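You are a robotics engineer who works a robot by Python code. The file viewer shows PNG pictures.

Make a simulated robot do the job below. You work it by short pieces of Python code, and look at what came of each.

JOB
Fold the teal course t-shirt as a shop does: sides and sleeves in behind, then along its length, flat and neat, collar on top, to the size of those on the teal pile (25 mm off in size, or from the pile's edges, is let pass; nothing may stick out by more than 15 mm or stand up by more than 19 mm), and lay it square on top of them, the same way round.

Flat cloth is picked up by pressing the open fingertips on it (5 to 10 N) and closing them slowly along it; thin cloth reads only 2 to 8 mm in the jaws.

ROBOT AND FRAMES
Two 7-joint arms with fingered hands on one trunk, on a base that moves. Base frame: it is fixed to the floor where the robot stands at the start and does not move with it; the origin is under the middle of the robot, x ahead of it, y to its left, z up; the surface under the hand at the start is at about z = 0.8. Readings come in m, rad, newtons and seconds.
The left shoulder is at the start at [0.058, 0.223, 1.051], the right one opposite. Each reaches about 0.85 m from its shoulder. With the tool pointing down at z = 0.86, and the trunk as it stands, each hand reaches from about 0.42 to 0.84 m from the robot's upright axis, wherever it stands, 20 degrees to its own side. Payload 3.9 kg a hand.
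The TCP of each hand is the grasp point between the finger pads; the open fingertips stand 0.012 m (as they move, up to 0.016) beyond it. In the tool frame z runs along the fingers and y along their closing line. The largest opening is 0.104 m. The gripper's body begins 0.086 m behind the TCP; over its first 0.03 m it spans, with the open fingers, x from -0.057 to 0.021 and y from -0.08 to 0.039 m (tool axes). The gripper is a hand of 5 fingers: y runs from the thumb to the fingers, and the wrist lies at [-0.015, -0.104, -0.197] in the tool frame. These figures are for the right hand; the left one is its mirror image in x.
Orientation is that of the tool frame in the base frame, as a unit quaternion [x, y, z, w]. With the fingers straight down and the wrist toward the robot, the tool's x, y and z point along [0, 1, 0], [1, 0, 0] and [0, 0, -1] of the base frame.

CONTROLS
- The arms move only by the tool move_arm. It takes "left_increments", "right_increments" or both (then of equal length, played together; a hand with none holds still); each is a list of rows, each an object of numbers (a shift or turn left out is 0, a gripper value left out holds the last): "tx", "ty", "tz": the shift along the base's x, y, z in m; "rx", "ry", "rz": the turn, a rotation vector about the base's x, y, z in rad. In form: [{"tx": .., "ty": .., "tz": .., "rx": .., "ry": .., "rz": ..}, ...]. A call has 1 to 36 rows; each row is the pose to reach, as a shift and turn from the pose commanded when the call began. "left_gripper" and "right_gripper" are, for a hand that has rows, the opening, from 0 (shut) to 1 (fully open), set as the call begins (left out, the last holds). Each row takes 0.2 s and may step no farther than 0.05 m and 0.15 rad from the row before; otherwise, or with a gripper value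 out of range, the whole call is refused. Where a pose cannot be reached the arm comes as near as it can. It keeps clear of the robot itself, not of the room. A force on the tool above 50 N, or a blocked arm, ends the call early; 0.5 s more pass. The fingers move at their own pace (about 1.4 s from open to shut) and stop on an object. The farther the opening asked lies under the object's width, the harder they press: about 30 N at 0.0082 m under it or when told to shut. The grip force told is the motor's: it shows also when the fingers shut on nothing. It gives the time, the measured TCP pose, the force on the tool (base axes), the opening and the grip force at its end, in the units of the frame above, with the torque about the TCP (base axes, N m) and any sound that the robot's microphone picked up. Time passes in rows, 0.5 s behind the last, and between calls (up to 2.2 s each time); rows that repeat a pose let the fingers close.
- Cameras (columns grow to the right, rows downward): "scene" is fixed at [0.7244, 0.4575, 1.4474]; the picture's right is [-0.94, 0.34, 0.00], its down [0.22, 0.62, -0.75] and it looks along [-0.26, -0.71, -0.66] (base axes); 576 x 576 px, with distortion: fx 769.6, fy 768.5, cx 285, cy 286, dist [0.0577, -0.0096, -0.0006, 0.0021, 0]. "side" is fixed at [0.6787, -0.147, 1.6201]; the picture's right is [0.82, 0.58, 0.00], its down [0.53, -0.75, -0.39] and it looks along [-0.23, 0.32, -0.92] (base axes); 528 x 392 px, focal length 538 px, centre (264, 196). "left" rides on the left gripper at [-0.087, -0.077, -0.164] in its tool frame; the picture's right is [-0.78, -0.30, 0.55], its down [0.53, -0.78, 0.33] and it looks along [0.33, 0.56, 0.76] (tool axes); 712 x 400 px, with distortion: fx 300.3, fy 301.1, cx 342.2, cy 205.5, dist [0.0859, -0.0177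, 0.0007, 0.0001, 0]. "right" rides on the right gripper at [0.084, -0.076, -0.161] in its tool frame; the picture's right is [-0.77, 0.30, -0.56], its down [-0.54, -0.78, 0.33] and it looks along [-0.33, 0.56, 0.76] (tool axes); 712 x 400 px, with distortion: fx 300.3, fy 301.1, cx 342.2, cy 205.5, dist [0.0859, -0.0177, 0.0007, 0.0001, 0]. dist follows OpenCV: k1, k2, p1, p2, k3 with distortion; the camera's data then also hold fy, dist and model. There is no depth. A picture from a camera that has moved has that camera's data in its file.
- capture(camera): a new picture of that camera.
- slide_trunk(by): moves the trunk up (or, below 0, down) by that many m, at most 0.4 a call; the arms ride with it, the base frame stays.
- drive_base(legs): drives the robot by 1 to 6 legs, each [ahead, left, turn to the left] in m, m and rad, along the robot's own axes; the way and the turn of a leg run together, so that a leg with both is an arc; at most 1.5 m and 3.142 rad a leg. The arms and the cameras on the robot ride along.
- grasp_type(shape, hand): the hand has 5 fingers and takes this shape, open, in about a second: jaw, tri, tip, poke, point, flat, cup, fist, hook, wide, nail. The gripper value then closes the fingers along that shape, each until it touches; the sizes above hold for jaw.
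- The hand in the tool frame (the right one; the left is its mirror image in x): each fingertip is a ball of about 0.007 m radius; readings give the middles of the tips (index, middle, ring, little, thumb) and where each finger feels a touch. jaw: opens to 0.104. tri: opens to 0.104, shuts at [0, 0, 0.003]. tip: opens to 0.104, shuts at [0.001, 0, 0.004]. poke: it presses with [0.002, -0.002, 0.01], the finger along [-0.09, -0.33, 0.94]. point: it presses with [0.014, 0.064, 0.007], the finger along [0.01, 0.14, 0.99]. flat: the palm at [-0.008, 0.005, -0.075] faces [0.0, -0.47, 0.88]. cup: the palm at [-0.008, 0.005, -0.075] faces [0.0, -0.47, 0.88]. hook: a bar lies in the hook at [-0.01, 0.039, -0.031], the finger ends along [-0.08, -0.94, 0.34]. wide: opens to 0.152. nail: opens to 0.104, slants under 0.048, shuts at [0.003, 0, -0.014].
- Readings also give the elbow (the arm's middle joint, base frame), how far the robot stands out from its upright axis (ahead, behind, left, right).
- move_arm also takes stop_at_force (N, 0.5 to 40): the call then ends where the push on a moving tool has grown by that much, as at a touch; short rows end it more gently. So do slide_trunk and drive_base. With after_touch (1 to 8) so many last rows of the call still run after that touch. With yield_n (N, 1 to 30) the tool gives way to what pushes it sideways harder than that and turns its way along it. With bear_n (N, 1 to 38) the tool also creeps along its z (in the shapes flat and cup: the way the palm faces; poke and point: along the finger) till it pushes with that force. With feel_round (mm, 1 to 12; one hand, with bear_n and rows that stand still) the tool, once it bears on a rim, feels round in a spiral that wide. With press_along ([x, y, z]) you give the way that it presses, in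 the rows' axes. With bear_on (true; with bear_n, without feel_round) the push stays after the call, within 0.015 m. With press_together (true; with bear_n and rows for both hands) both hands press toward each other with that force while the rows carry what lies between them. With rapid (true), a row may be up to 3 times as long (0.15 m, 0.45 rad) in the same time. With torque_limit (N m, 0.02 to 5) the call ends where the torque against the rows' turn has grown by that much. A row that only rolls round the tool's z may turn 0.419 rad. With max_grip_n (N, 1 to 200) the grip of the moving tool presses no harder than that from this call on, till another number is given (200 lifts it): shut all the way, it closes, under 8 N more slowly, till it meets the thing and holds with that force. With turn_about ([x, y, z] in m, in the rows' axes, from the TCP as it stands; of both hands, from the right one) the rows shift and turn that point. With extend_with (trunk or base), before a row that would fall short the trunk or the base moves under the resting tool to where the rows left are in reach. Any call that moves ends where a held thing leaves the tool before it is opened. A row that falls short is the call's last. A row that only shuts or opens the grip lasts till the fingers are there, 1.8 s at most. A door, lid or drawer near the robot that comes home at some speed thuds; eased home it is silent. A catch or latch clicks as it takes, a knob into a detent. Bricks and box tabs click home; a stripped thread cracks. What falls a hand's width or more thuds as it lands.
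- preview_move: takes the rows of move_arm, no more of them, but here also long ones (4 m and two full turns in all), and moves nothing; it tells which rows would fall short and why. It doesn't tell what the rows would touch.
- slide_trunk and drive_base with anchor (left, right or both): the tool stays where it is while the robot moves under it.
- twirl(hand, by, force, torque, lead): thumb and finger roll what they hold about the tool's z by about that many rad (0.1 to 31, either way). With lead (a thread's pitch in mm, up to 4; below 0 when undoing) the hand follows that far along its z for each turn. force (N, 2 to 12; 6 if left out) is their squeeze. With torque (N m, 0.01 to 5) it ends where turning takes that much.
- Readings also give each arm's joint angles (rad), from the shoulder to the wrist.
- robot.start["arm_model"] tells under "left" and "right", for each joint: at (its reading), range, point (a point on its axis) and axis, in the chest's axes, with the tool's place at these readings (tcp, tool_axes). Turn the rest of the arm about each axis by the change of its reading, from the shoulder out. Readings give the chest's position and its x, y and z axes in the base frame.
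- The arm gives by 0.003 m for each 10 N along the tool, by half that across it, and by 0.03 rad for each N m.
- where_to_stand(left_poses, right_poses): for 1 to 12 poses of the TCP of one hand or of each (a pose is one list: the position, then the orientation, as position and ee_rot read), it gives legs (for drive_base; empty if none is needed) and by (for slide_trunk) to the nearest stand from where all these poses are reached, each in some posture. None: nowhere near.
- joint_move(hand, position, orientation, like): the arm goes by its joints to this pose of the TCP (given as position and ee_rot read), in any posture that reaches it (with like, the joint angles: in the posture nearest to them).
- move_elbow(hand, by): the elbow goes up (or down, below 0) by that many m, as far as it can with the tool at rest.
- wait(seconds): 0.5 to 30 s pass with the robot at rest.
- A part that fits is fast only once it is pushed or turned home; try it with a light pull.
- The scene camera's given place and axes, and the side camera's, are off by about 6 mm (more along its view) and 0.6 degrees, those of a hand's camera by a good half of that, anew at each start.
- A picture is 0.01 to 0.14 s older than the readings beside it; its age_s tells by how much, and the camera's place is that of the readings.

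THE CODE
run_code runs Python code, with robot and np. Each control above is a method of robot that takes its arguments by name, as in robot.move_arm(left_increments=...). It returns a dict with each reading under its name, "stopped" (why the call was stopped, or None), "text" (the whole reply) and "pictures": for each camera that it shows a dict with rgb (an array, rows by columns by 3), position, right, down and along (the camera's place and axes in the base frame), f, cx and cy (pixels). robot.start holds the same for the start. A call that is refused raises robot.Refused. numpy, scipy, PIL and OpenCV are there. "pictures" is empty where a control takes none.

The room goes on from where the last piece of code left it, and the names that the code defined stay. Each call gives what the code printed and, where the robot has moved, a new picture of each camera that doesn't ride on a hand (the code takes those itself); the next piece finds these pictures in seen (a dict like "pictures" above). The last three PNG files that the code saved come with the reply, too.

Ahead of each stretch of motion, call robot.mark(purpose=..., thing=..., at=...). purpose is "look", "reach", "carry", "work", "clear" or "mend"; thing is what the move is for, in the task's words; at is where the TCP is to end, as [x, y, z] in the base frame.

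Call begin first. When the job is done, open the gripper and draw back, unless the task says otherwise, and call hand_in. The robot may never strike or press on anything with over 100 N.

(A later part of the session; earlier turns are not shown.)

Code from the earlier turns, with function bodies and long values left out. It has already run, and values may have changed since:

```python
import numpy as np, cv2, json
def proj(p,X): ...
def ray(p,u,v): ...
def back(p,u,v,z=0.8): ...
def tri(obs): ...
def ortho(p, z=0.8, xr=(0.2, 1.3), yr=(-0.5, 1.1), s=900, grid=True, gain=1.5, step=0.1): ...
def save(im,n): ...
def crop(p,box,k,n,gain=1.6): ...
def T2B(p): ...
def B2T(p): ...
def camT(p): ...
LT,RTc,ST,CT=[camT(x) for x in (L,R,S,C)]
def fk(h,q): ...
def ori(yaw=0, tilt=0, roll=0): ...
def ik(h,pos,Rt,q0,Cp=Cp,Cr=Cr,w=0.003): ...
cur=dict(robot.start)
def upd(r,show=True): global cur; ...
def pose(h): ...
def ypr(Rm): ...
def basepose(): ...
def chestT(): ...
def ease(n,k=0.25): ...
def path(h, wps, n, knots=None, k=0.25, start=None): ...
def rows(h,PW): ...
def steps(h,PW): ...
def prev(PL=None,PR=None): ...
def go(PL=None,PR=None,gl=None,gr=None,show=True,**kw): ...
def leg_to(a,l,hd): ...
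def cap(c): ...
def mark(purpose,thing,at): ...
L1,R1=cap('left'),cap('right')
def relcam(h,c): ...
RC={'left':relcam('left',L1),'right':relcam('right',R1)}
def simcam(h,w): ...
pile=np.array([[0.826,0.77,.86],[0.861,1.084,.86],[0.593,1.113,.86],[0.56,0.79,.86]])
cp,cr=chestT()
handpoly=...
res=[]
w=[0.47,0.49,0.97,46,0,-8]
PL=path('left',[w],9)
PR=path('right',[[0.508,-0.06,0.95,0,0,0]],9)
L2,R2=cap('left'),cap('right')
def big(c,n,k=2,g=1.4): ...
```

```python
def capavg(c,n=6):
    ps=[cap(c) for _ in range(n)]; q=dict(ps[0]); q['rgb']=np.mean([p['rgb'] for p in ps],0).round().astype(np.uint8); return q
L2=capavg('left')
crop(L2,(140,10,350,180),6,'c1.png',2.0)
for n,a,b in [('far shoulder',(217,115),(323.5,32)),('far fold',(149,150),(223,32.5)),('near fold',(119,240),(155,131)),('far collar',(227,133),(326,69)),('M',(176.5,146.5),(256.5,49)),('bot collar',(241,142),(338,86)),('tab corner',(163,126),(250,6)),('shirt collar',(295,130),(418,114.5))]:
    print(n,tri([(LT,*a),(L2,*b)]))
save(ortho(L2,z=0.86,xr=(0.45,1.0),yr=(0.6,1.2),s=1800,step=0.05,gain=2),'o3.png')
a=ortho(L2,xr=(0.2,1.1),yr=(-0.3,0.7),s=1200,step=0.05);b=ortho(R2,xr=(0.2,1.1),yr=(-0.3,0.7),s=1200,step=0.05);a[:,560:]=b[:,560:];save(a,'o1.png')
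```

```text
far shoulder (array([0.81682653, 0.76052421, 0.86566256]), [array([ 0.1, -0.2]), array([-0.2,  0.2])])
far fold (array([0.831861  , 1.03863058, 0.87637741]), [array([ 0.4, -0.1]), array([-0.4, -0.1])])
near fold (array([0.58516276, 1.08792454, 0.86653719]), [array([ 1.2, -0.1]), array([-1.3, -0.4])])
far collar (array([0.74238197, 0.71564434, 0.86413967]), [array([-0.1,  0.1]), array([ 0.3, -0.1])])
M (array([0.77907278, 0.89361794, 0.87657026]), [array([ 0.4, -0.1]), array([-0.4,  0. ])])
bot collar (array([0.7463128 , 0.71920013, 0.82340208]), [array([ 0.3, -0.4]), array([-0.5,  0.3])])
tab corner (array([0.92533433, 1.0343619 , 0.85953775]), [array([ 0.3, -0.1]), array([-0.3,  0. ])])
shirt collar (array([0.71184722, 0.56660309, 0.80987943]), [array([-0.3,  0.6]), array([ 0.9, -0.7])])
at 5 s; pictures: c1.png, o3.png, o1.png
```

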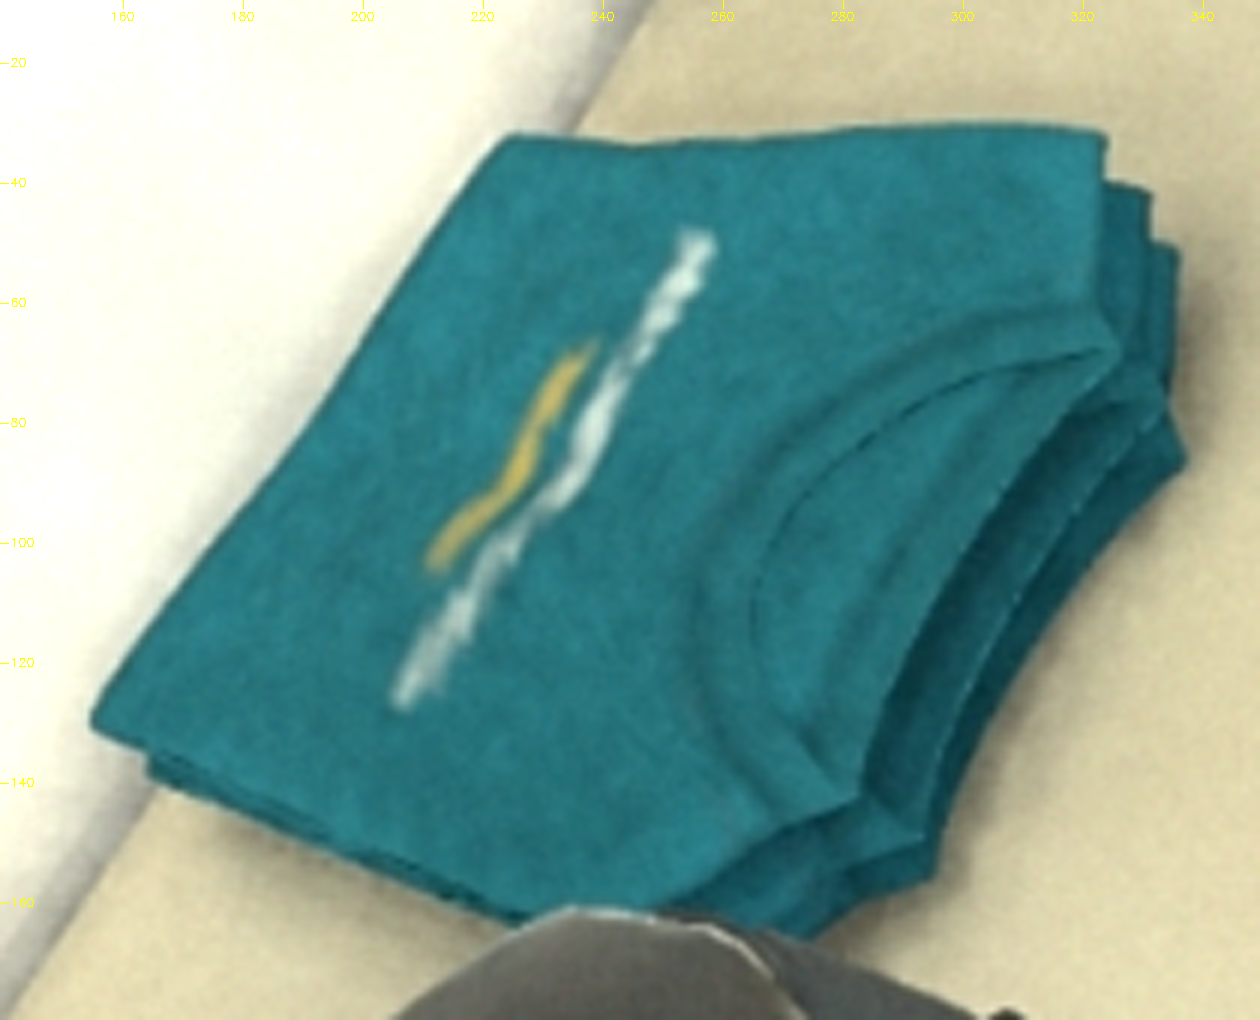

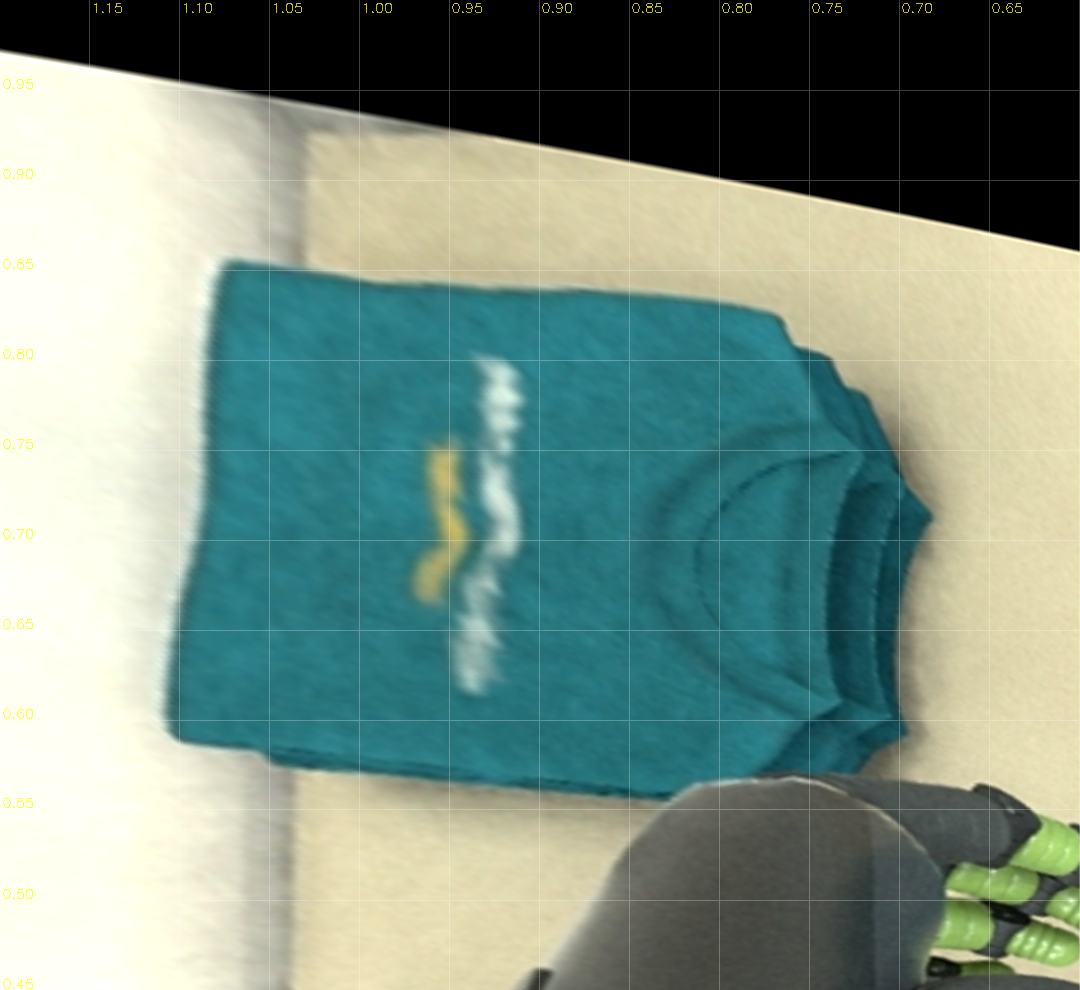

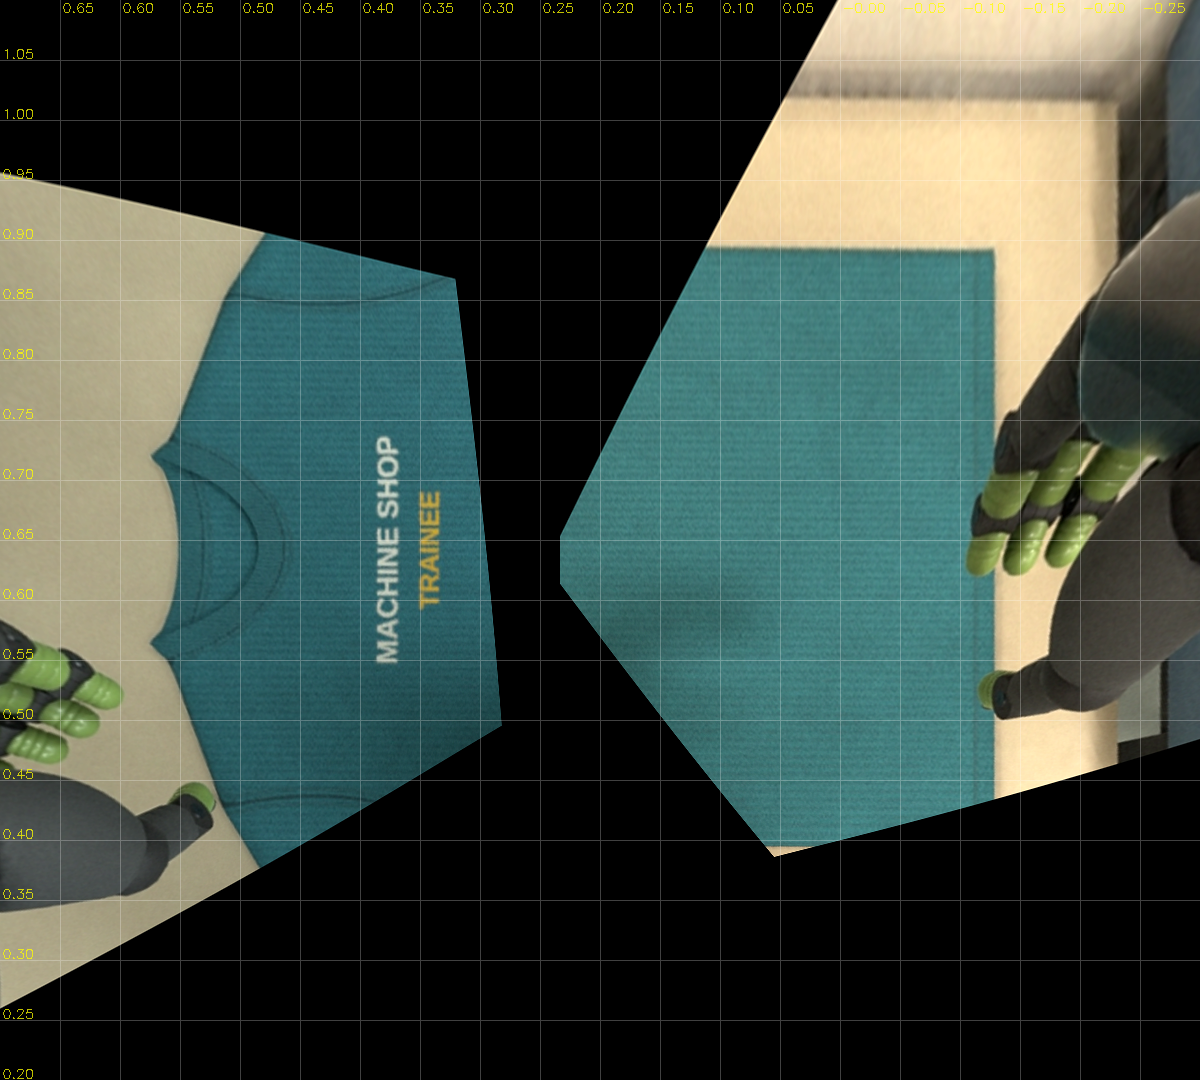

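```python
PL=path('left',[[0.503,0.514,0.87,5,0,0],[0.507,0.517,0.826,0,0,0]],10); PR=path('right',[[0.508,-0.10,0.87,0,0,0],[0.508,-0.104,0.826,0,0,0]],10)
print(steps('left',PL),steps('right',PR))
r=go(PL,PR)
Z=[{}]
L3,R3=cap('left'),cap('right')
r=upd(robot.move_arm(left_increments=Z*7,right_increments=Z*7,bear_n=7))
print(r['text'])
L4,R4=cap('left'),cap('right')
big(L4,'l.png');big(R4,'r.png')
```

```text
(np.float64(0.021), 0.148) (np.float64(0.017), 0.001)
t 7.4 stopped None
  left [0.5068 0.5171 0.8251] ypr [-0.1  0.1  0.2] F [-0.1  0.2  0.2] open 0.0438 gf 0.1 elb [0.18 0.74 1.04]
  right [ 0.5079 -0.1036  0.8252] ypr [ 0.2 -0.1 -0.1] F [0.1 0.3 0. ] open 0.0442 gf 0.1 elb [ 0.18 -0.32  1.01]
t 9.3 stopped None
  left [0.5074 0.517  0.8134] ypr [-0.1  0.7  0.2] F [-0.5  0.4  7. ] open 0.0442 gf 0.1 elb [0.18 0.74 1.03]
  right [ 0.5083 -0.1036  0.8135] ypr [-0.   0.1 -0.1] F [ 0.5 -0.3  7.9] open 0.0429 gf 0.0 elb [ 0.17 -0.32  1.  ]
time_s: 9.3
left_position: [0.6388, 0.3416, 0.8134]
left_ee_rot: [0.806, 0.591, 0.005, 0.004]
left_wrist_force: [-0.4, 0.5, 7.0]
left_mean force: [0.02, 0.19, 2.78]
left_torque: [-0.09, -0.09, -0.02]
left_opening: 0.0442
left_grasp_force: 0.1
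left_shape: jaw
left_fingertips: [[-0.0058, 0.0282, 0.0043], [0.0112, 0.0282, 0.0039], [0.0262, 0.0303, -0.0001], [0.0433, 0.0318, -0.0129], [0.0004, -0.0298, 0.0031]]
left_joint angles: [1.585, 1.264, -1.534, 2.07, 0.948, -1.077, 0.969]
left_elbow: [0.392, 0.65, 1.0339]
right_position: [0.4541, -0.2509, 0.8135]
right_ee_rot: [0.806, 0.592, 0.0, 0.001]
right_wrist_force: [0.4, -0.4, 7.9]
right_mean force: [0.34, 0.15, 3.01]
right_torque: [0.07, 0.15, 0.01]
right_opening: 0.0429
right_grasp_force: 0.0
right_shape: jaw
right_fingertips: [[0.0067, 0.0295, 0.0041], [-0.0103, 0.029, 0.0044], [-0.027, 0.0295, -0.0001], [-0.0426, 0.0318, -0.0121], [-0.0001, -0.0294, 0.0031]]
right_joint angles: [1.307, 1.23, -1.201, 2.046, -2.196, 1.155, -2.265]
right_elbow: [0.072, -0.355, 1.005]
left joints allow a turn about the tool's z of: [3.491, -2.269]
right joints allow a turn about the tool's z of: [5.585, -0.349]
trunk travel left (down, up): [-0.175, 0.216]
robot x, y, heading: [0.0623, 0.1989, -0.314]
stands out: [0.57, 0.42, 0.6, 0.6]
chest position: [0.0817, 0.1937, 1.057]
chest axes: [[0.9392, -0.3006, -0.166], [0.3048, 0.9524, -0.0001], [0.1581, -0.0505, 0.9861]]
at 9 s; pictures: scene, side, l.png, r.png
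```

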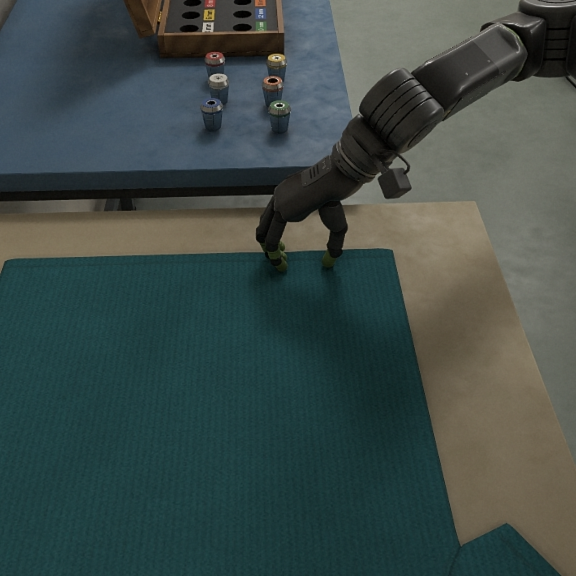

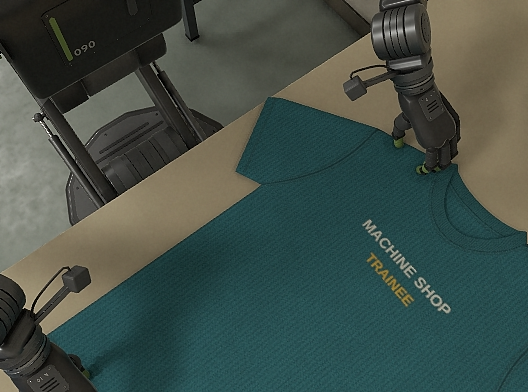

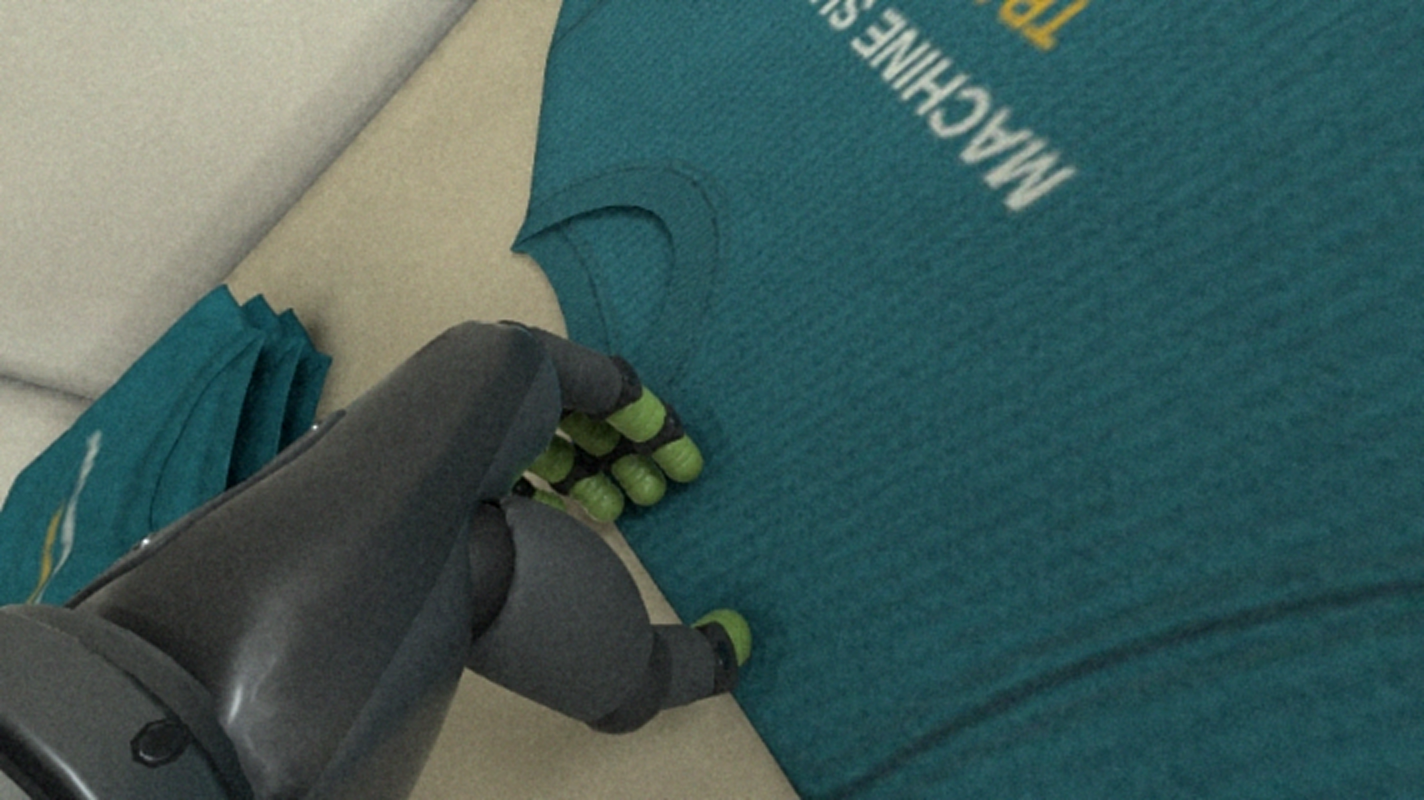

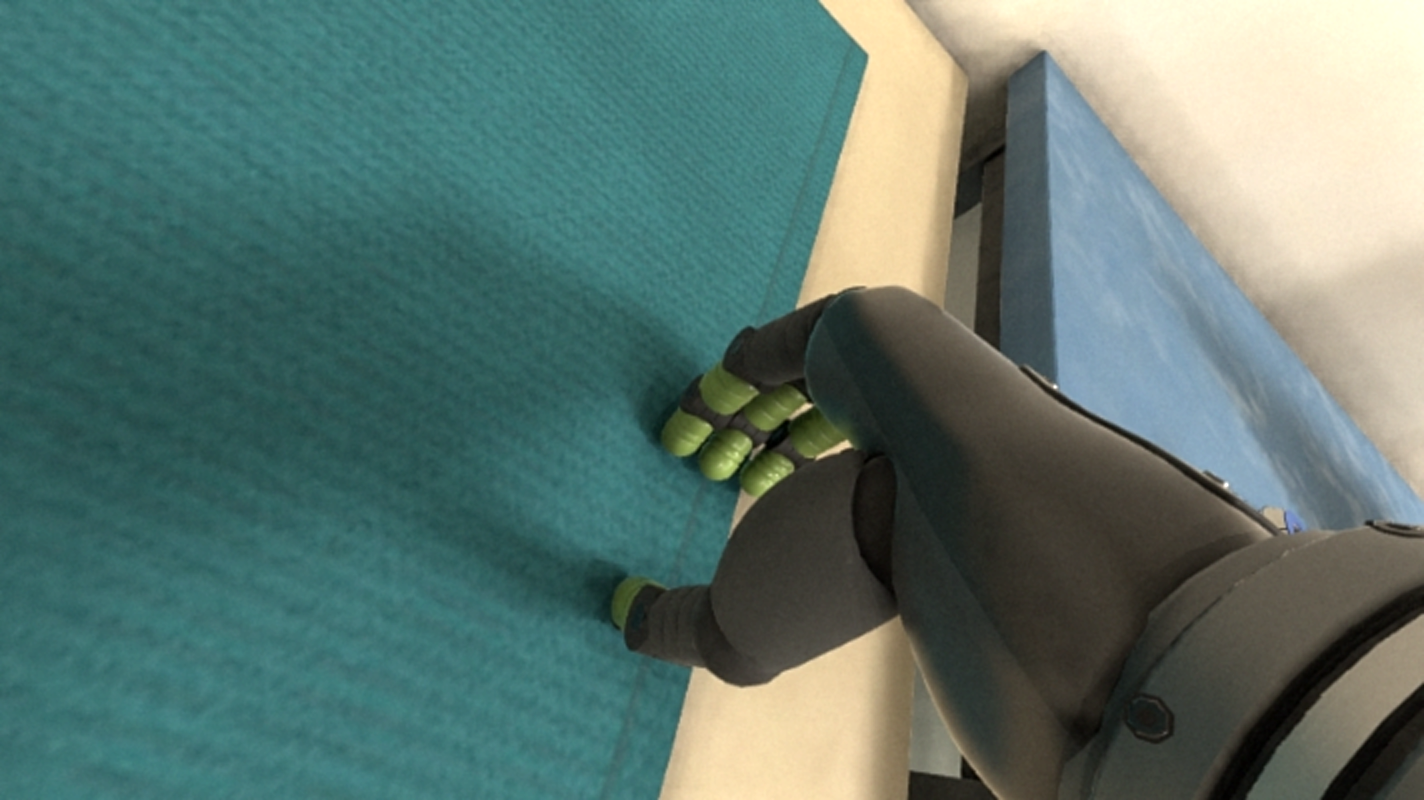

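```python
L4=capavg('left',4);R4=capavg('right',4);S4=capavg('side',4);C4=capavg('scene',4)
r=upd(robot.move_arm(left_increments=Z*6,right_increments=Z*6,bear_n=7,left_gripper=0,right_gripper=0))
print([ (k,v) for k,v in r.items() if 'touch' in k or 'tips' in k])
L5,R5=cap('left'),cap('right')
big(L5,'l.png');big(R5,'r.png')
```

```text
t 11.0 stopped None
  left [0.5075 0.5167 0.8136] ypr [-0.1  0.6  0.1] F [ 0.3 -0.2  8.8] open 0.0074 gf 0.1 elb [0.18 0.74 1.03]
  right [ 0.5077 -0.1034  0.814 ] ypr [0.2 0.2 0. ] F [0.1 0.4 7.4] open 0.0038 gf 0.0 elb [ 0.17 -0.32  1.  ]
[('left_fingertips', [[-0.0061, 0.0116, 0.0046], [0.011, 0.0105, 0.0032], [0.0271, 0.0049, 0.0015], [0.0433, 0.0057, -0.0123], [0.0004, -0.0122, 0.0035]]), ('right_fingertips', [[0.0053, 0.0109, 0.0041], [-0.011, 0.0074, 0.0037], [-0.0266, 0.0044, 0.0009], [-0.043, 0.0054, -0.0123], [0.0001, -0.0127, 0.0041]])]
at 12 s; pictures: scene, side, l.png, r.png
```

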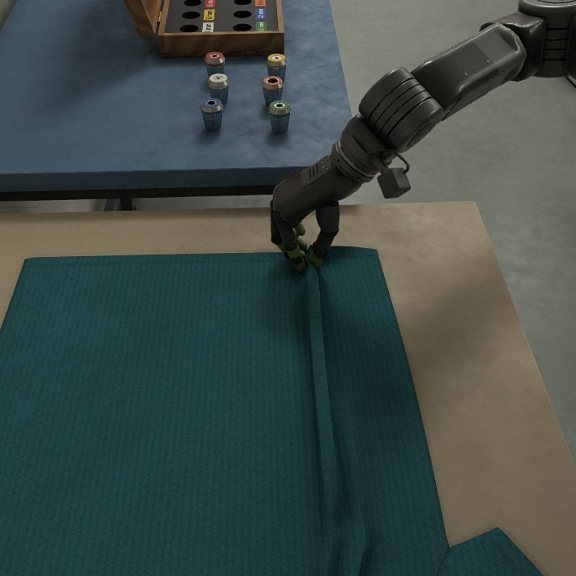

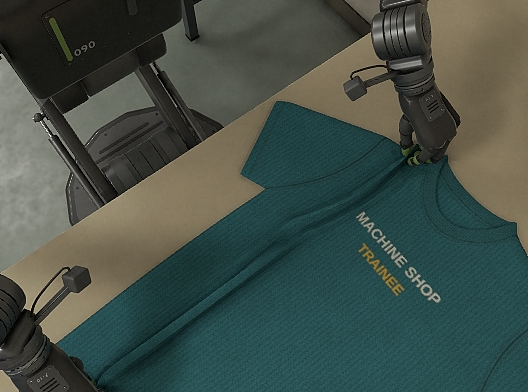

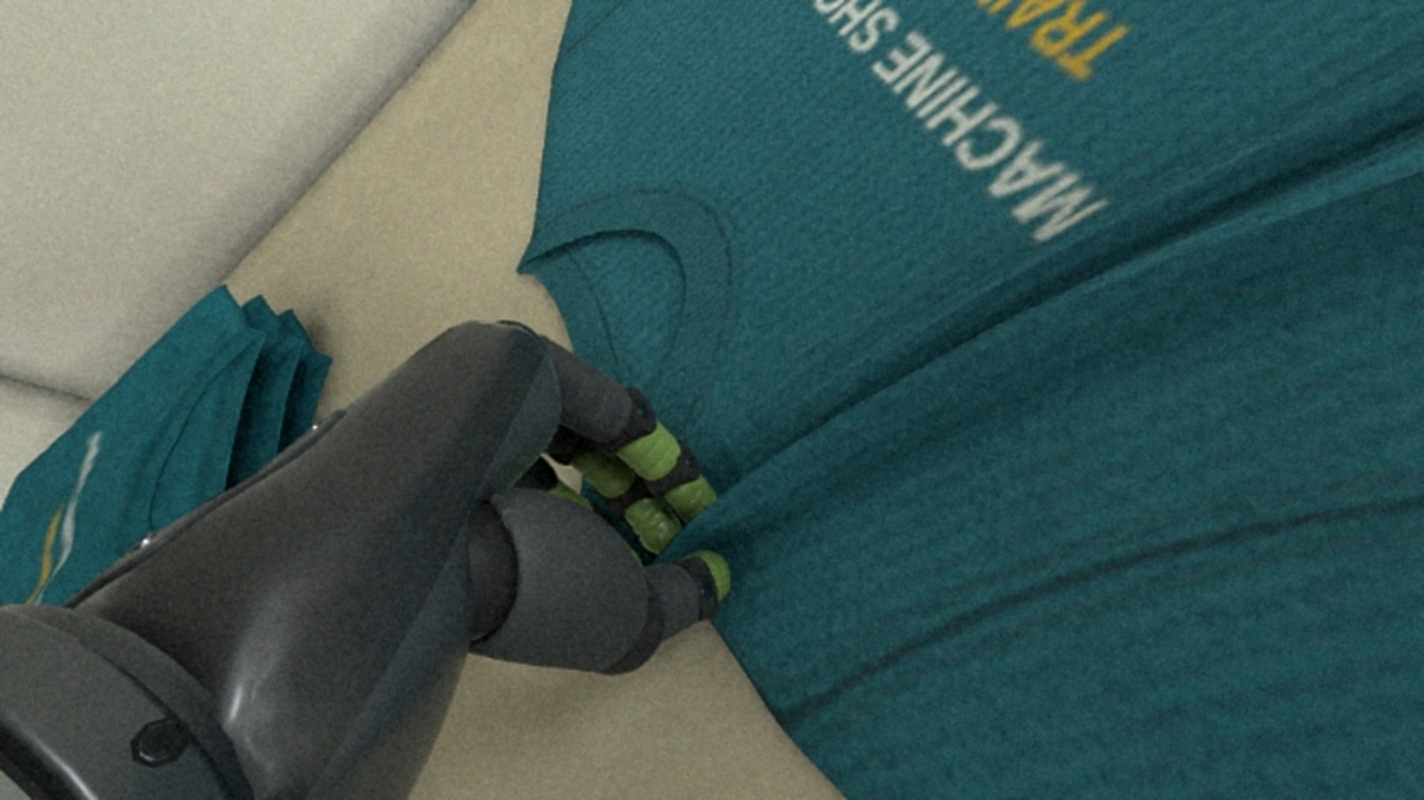

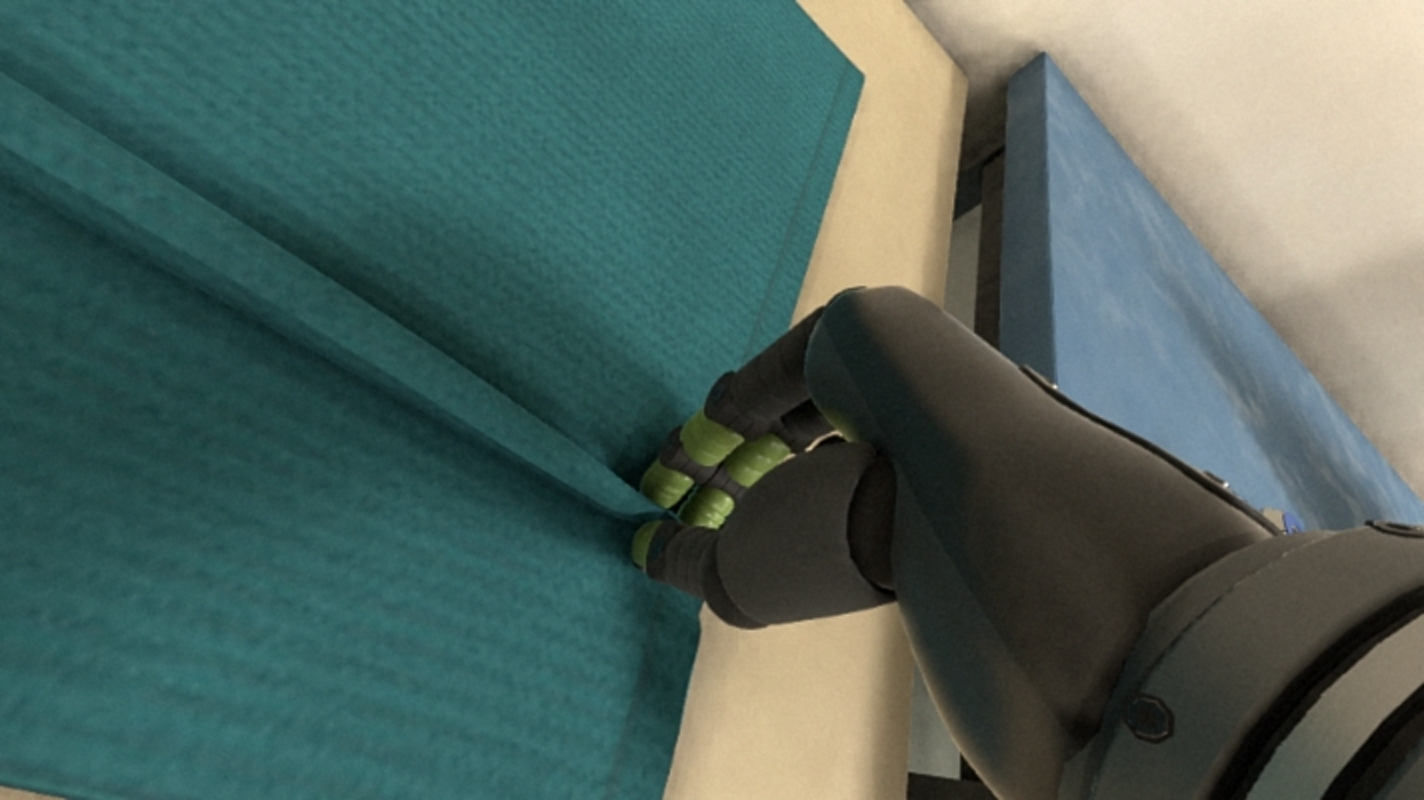

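```python
print(cur['text'])
mark('work','teal course t-shirt (turn it face down, first side folded in)',[0.82,0.517,0.83])
PL=path('left',[[0.503,0.518,0.88,0,1,0],[0.485,0.519,1.0,0,5,0]],10); PR=path('right',[[0.503,-0.105,0.88,0,1,0],[0.485,-0.106,1.0,0,5,0]],10)
r=go(PL,PR)
print(r['text'])
L5,R5=cap('left'),cap('right')
big(L5,'l.png');big(R5,'r.png')
```

```text
time_s: 11.0
left_position: [0.6388, 0.3413, 0.8136]
left_ee_rot: [0.806, 0.591, 0.004, 0.004]
left_wrist_force: [0.2, -0.3, 8.8]
left_mean force: [0.43, -0.18, 7.03]
left_torque: [-0.02, 0.0, -0.01]
left_opening: 0.0074
left_grasp_force: 0.1
left_shape: jaw
left_fingertips: [[-0.0061, 0.0116, 0.0046], [0.011, 0.0105, 0.0032], [0.0271, 0.0049, 0.0015], [0.0433, 0.0057, -0.0123], [0.0004, -0.0122, 0.0035]]
left_joint angles: [1.585, 1.262, -1.532, 2.07, 0.948, -1.077, 0.969]
left_elbow: [0.392, 0.65, 1.0339]
right_position: [0.4535, -0.2505, 0.814]
right_ee_rot: [0.805, 0.593, 0.001, 0.001]
right_wrist_force: [0.2, 0.4, 7.4]
right_mean force: [-0.23, 0.51, 7.39]
right_torque: [-0.01, 0.14, -0.01]
right_opening: 0.0038
right_grasp_force: 0.0
right_shape: jaw
right_fingertips: [[0.0053, 0.0109, 0.0041], [-0.011, 0.0074, 0.0037], [-0.0266, 0.0044, 0.0009], [-0.043, 0.0054, -0.0123], [0.0001, -0.0127, 0.0041]]
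right_joint angles: [1.309, 1.23, -1.199, 2.047, -2.192, 1.157, -2.265]
right_elbow: [0.072, -0.355, 1.005]
left joints allow a turn about the tool's z of: [3.491, -2.269]
right joints allow a turn about the tool's z of: [5.585, -0.349]
trunk travel left (down, up): [-0.175, 0.216]
robot x, y, heading: [0.0623, 0.1989, -0.314]
stands out: [0.56, 0.42, 0.6, 0.6]
chest position: [0.0813, 0.1937, 1.057]
chest axes: [[0.9392, -0.3006, -0.1657], [0.3048, 0.9524, 0.0], [0.1578, -0.0505, 0.9862]]
t 14.5 stopped None
  left [0.4851 0.5195 0.9953] ypr [0.1 4.6 0. ] F [ 0.1 -1.  -0.7] open 0.0 gf 29.5 elb [0.17 0.74 1.08]
  right [ 0.4858 -0.106   0.9957] ypr [-0.2  4.7  0.1] F [ 0.2  0.7 -0.5] open 0.0 gf 29.8 elb [ 0.18 -0.32  1.05]
time_s: 14.5
left_position: [0.6183, 0.3507, 0.9953]
left_ee_rot: [0.805, 0.592, 0.024, 0.032]
left_wrist_force: [-0.2, -1.0, -0.7]
left_torque: [-0.02, -0.01, -0.01]
left_opening: 0.0
left_grasp_force: 29.5
left_shape: jaw
left_fingertips: [[-0.0062, 0.0064, 0.0053], [0.0103, 0.0046, 0.0054], [0.0283, 0.0002, 0.0005], [0.043, 0.0013, -0.012], [-0.0006, -0.0098, 0.0037]]
left_joint angles: [1.909, 1.288, -1.293, 2.11, 1.306, -1.431, 0.826]
left_elbow: [0.384, 0.656, 1.076]
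right_position: [0.4319, -0.2464, 0.9957]
right_ee_rot: [0.806, 0.59, 0.025, 0.033]
right_wrist_force: [0.4, 0.6, -0.5]
right_torque: [0.06, -0.01, 0.02]
right_opening: 0.0
right_grasp_force: 29.8
right_shape: jaw
right_fingertips: [[0.0062, 0.007, 0.0045], [-0.0117, 0.0038, 0.0056], [-0.0269, -0.0002, 0.0014], [-0.043, 0.0012, -0.0123], [0.0003, -0.0063, 0.0033]]
right_joint angles: [1.625, 1.239, -0.962, 2.094, -1.883, 1.517, -2.36]
right_elbow: [0.075, -0.358, 1.049]
left joints allow a turn about the tool's z of: [3.491, -2.443]
right joints allow a turn about the tool's z of: [5.585, -0.524]
trunk travel left (down, up): [-0.175, 0.216]
robot x, y, heading: [0.0623, 0.1989, -0.314]
stands out: [0.53, 0.42, 0.6, 0.6]
chest position: [0.0829, 0.1933, 1.0573]
chest axes: [[0.939, -0.3005, -0.167], [0.3048, 0.9524, 0.0], [0.1591, -0.0509, 0.986]]
at 15 s; pictures: scene, side, l.png, r.png
```

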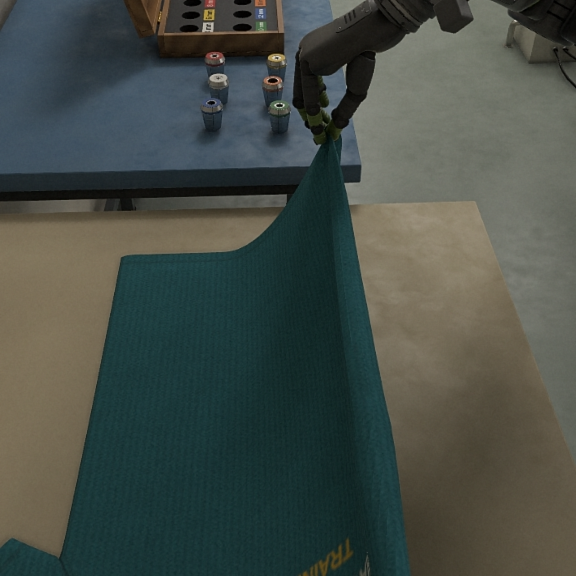

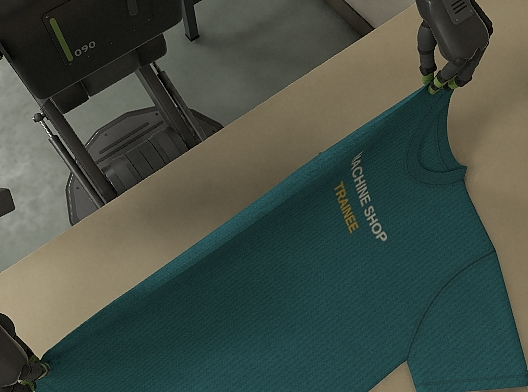

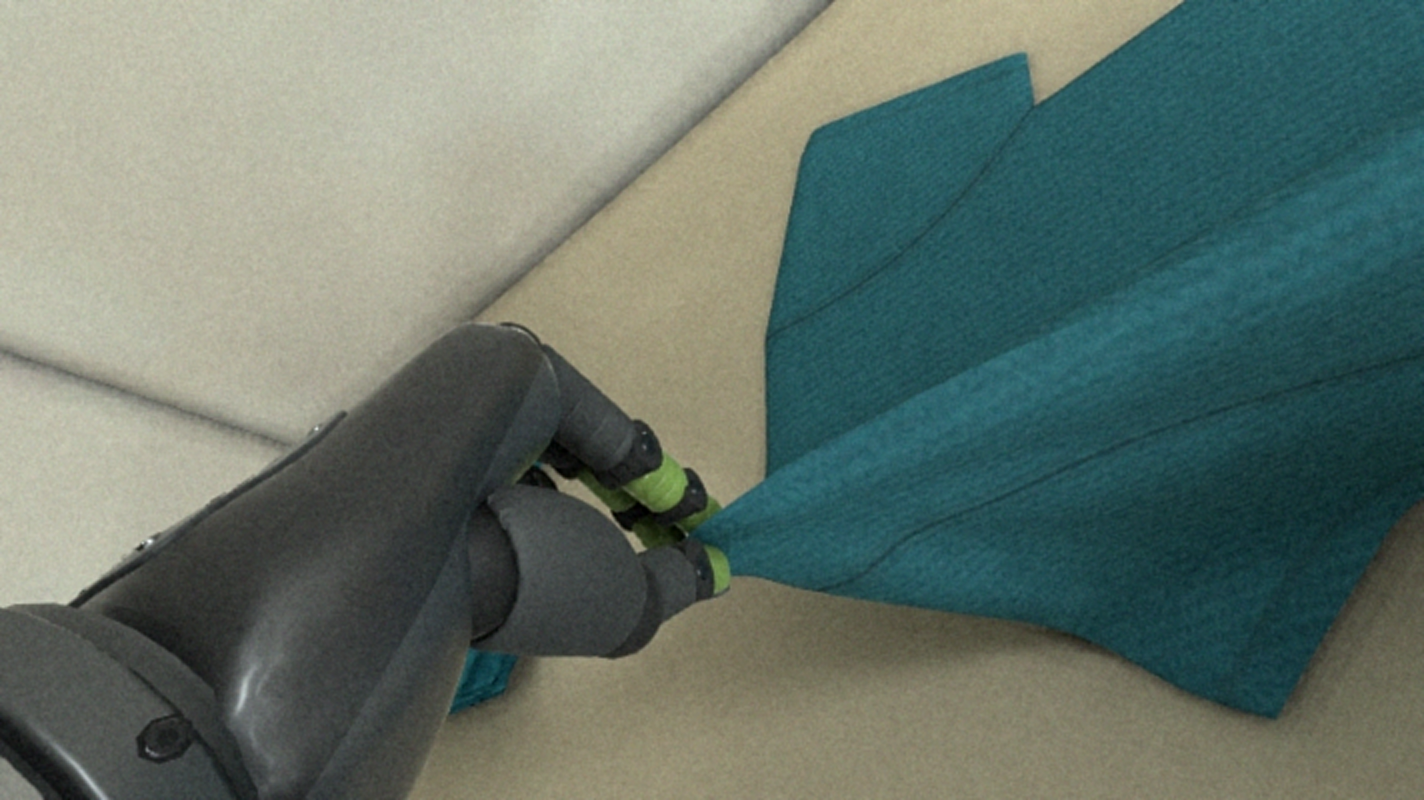

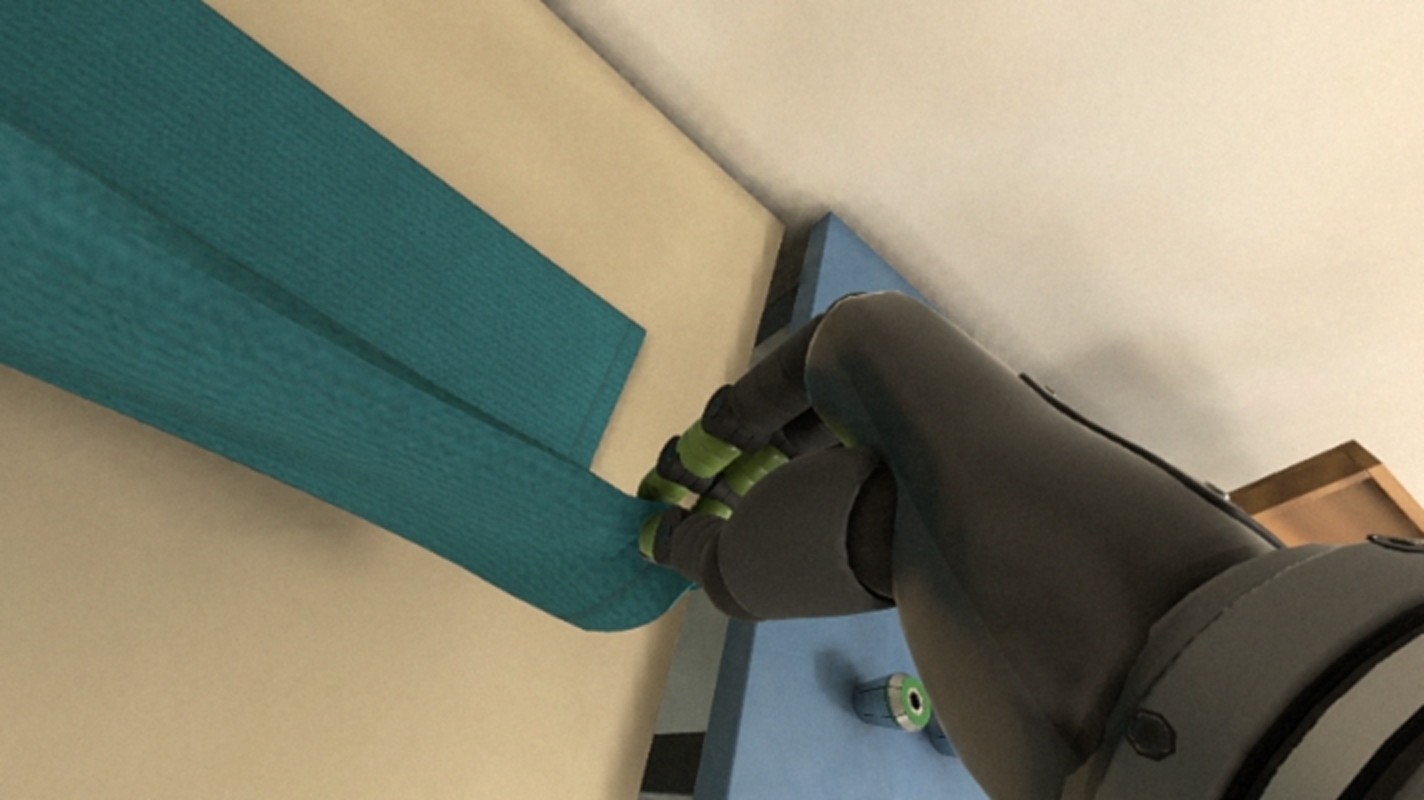

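```python
def both(wps,n,lL=0.519,lR=-0.106,**k):
    return path('left',[[a,lL,z,0,t,0] for a,z,t in wps],n,**k),path('right',[[a,lR,z,0,t,0] for a,z,t in wps],n,**k)
up=[(0.44,1.16,14),(0.37,1.29,28),(0.285,1.355,38)]
down=[(0.34,1.285,33),(0.45,1.175,24),(0.6,1.03,15),(0.74,0.895,12),(0.815,0.828,12)]
PL,PR=both(up+down,36,k=0)
r=prev(PL,PR)
for h,PW in (('left',PL),('right',PR)):
    q=np.array(cur[h+'_joint angles']);cp,cr=chestT()
    for w in PW[::3]:
        q,e=ik(h,w[:3],ori(*w[3:]),q,cp,cr); print(h,w[[0,2,4]].round(2),round(e,4),q.round(2))
```

```text
left steps (np.float64(0.041), 0.065)
right steps (np.float64(0.041), 0.065)
every row is in reach
left fingertips at the last pose, as now bent (base frame): [[0.937, 0.244, 0.824], [0.941, 0.259, 0.824], [0.941, 0.277, 0.827], [0.945, 0.293, 0.84], [0.924, 0.253, 0.822]]
right fingertips at the last pose, as now bent (base frame): [[0.755, -0.342, 0.825], [0.746, -0.358, 0.824], [0.738, -0.371, 0.827], [0.731, -0.386, 0.84], [0.74, -0.344, 0.824]]
left [0.48 1.03 5.9 ] 0.0 [ 1.97  1.27 -1.26  2.09  1.35 -1.49  0.81]
left [ 0.45  1.12 11.27] 0.0 [ 2.15  1.22 -1.15  2.04  1.45 -1.65  0.78]
left [ 0.42  1.21 18.67] 0.0 [ 2.33  1.16 -1.06  1.96  1.49 -1.78  0.76]
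left [ 0.37  1.29 28.06] 0.0 [ 2.51  1.1  -0.98  1.91  1.5  -1.88  0.75]
left [ 0.29  1.35 37.75] 0.0 [ 2.72  1.05 -0.89  1.87  1.52 -2.    0.75]
left [ 0.34  1.29 33.27] 0.0 [ 2.55  1.17 -0.94  2.02  1.53 -1.87  0.8 ]
left [ 0.4   1.22 27.48] 0.0 [ 2.36  1.25 -1.05  2.09  1.45 -1.69  0.8 ]
left [ 0.47  1.15 22.26] 0.0 [ 2.18  1.24 -1.17  2.06  1.33 -1.52  0.79]
left [ 0.55  1.08 17.53] 0.0 [ 2.02  1.17 -1.27  1.94  1.21 -1.36  0.77]
left [ 0.62  1.01 14.47] 0.0 [ 1.88  1.06 -1.36  1.74  1.12 -1.2   0.73]
left [ 0.69  0.94 12.52] 0.0 [ 1.76  0.9  -1.41  1.45  1.07 -1.02  0.65]
left [ 0.76  0.87 12.  ] 0.0001 [ 1.66  0.67 -1.43  1.02  1.11 -0.83  0.48]
right [0.48 1.03 6.02] 0.0 [ 1.69  1.22 -0.93  2.07 -1.85  1.58 -2.37]
right [ 0.45  1.12 11.32] 0.0 [ 1.9   1.16 -0.84  2.02 -1.76  1.76 -2.39]
right [ 0.42  1.21 18.68] 0.0 [ 2.11  1.08 -0.78  1.95 -1.73  1.89 -2.41]
right [ 0.37  1.29 28.08] 0.0 [ 2.32  1.02 -0.72  1.9  -1.73  1.99 -2.43]
right [ 0.29  1.35 37.76] 0.0 [ 2.68  1.04 -0.85  1.86 -1.63  2.01 -2.41]
right [ 0.34  1.29 33.26] 0.0 [ 2.5   1.17 -0.89  2.02 -1.62  1.87 -2.36]
right [ 0.4   1.22 27.48] 0.0 [ 2.31  1.24 -1.    2.08 -1.7   1.69 -2.36]
right [ 0.47  1.15 22.25] 0.0 [ 2.13  1.23 -1.11  2.05 -1.82  1.52 -2.37]
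right [ 0.55  1.08 17.52] 0.0 [ 1.97  1.16 -1.22  1.92 -1.94  1.37 -2.39]
right [ 0.62  1.01 14.47] 0.0 [ 1.84  1.04 -1.3   1.72 -2.03  1.21 -2.44]
right [ 0.69  0.94 12.52] 0.0 [ 1.73  0.88 -1.36  1.43 -2.08  1.04 -2.52]
right [ 0.76  0.87 12.  ] 0.0001 [ 1.63  0.65 -1.37  0.99 -2.04  0.84 -2.7 ]
at 17 s; pictures: scene, side
```

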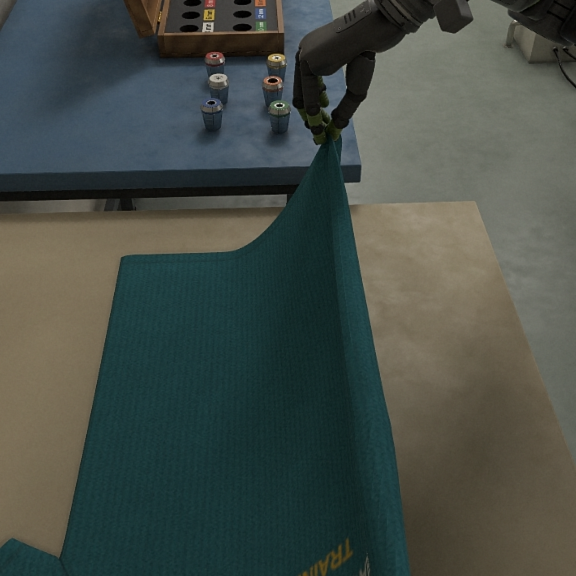

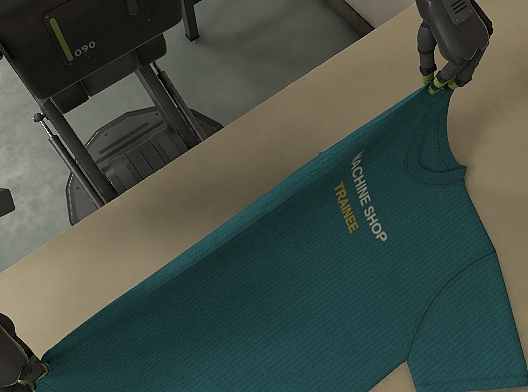

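```python
PL,PR=both(up,18)
r=go(PL,PR)
L6,R6=cap('left'),cap('right')
big(L6,'l.png');big(R6,'r.png')
```

```text
t 21.5 stopped None
  left [0.2844 0.5188 1.3546] ypr [-0.1 38.1  0. ] F [ 0.1 -0.9 -0.9] open 0.0 gf 30.2 elb [0.15 0.71 1.21]
  right [ 0.285  -0.1065  1.355 ] ypr [-0.  38.2 -0.1] F [ 0.2  0.9 -0.9] open 0.0 gf 29.9 elb [ 0.14 -0.29  1.2 ]
at 22 s; pictures: scene, side, l.png, r.png
```

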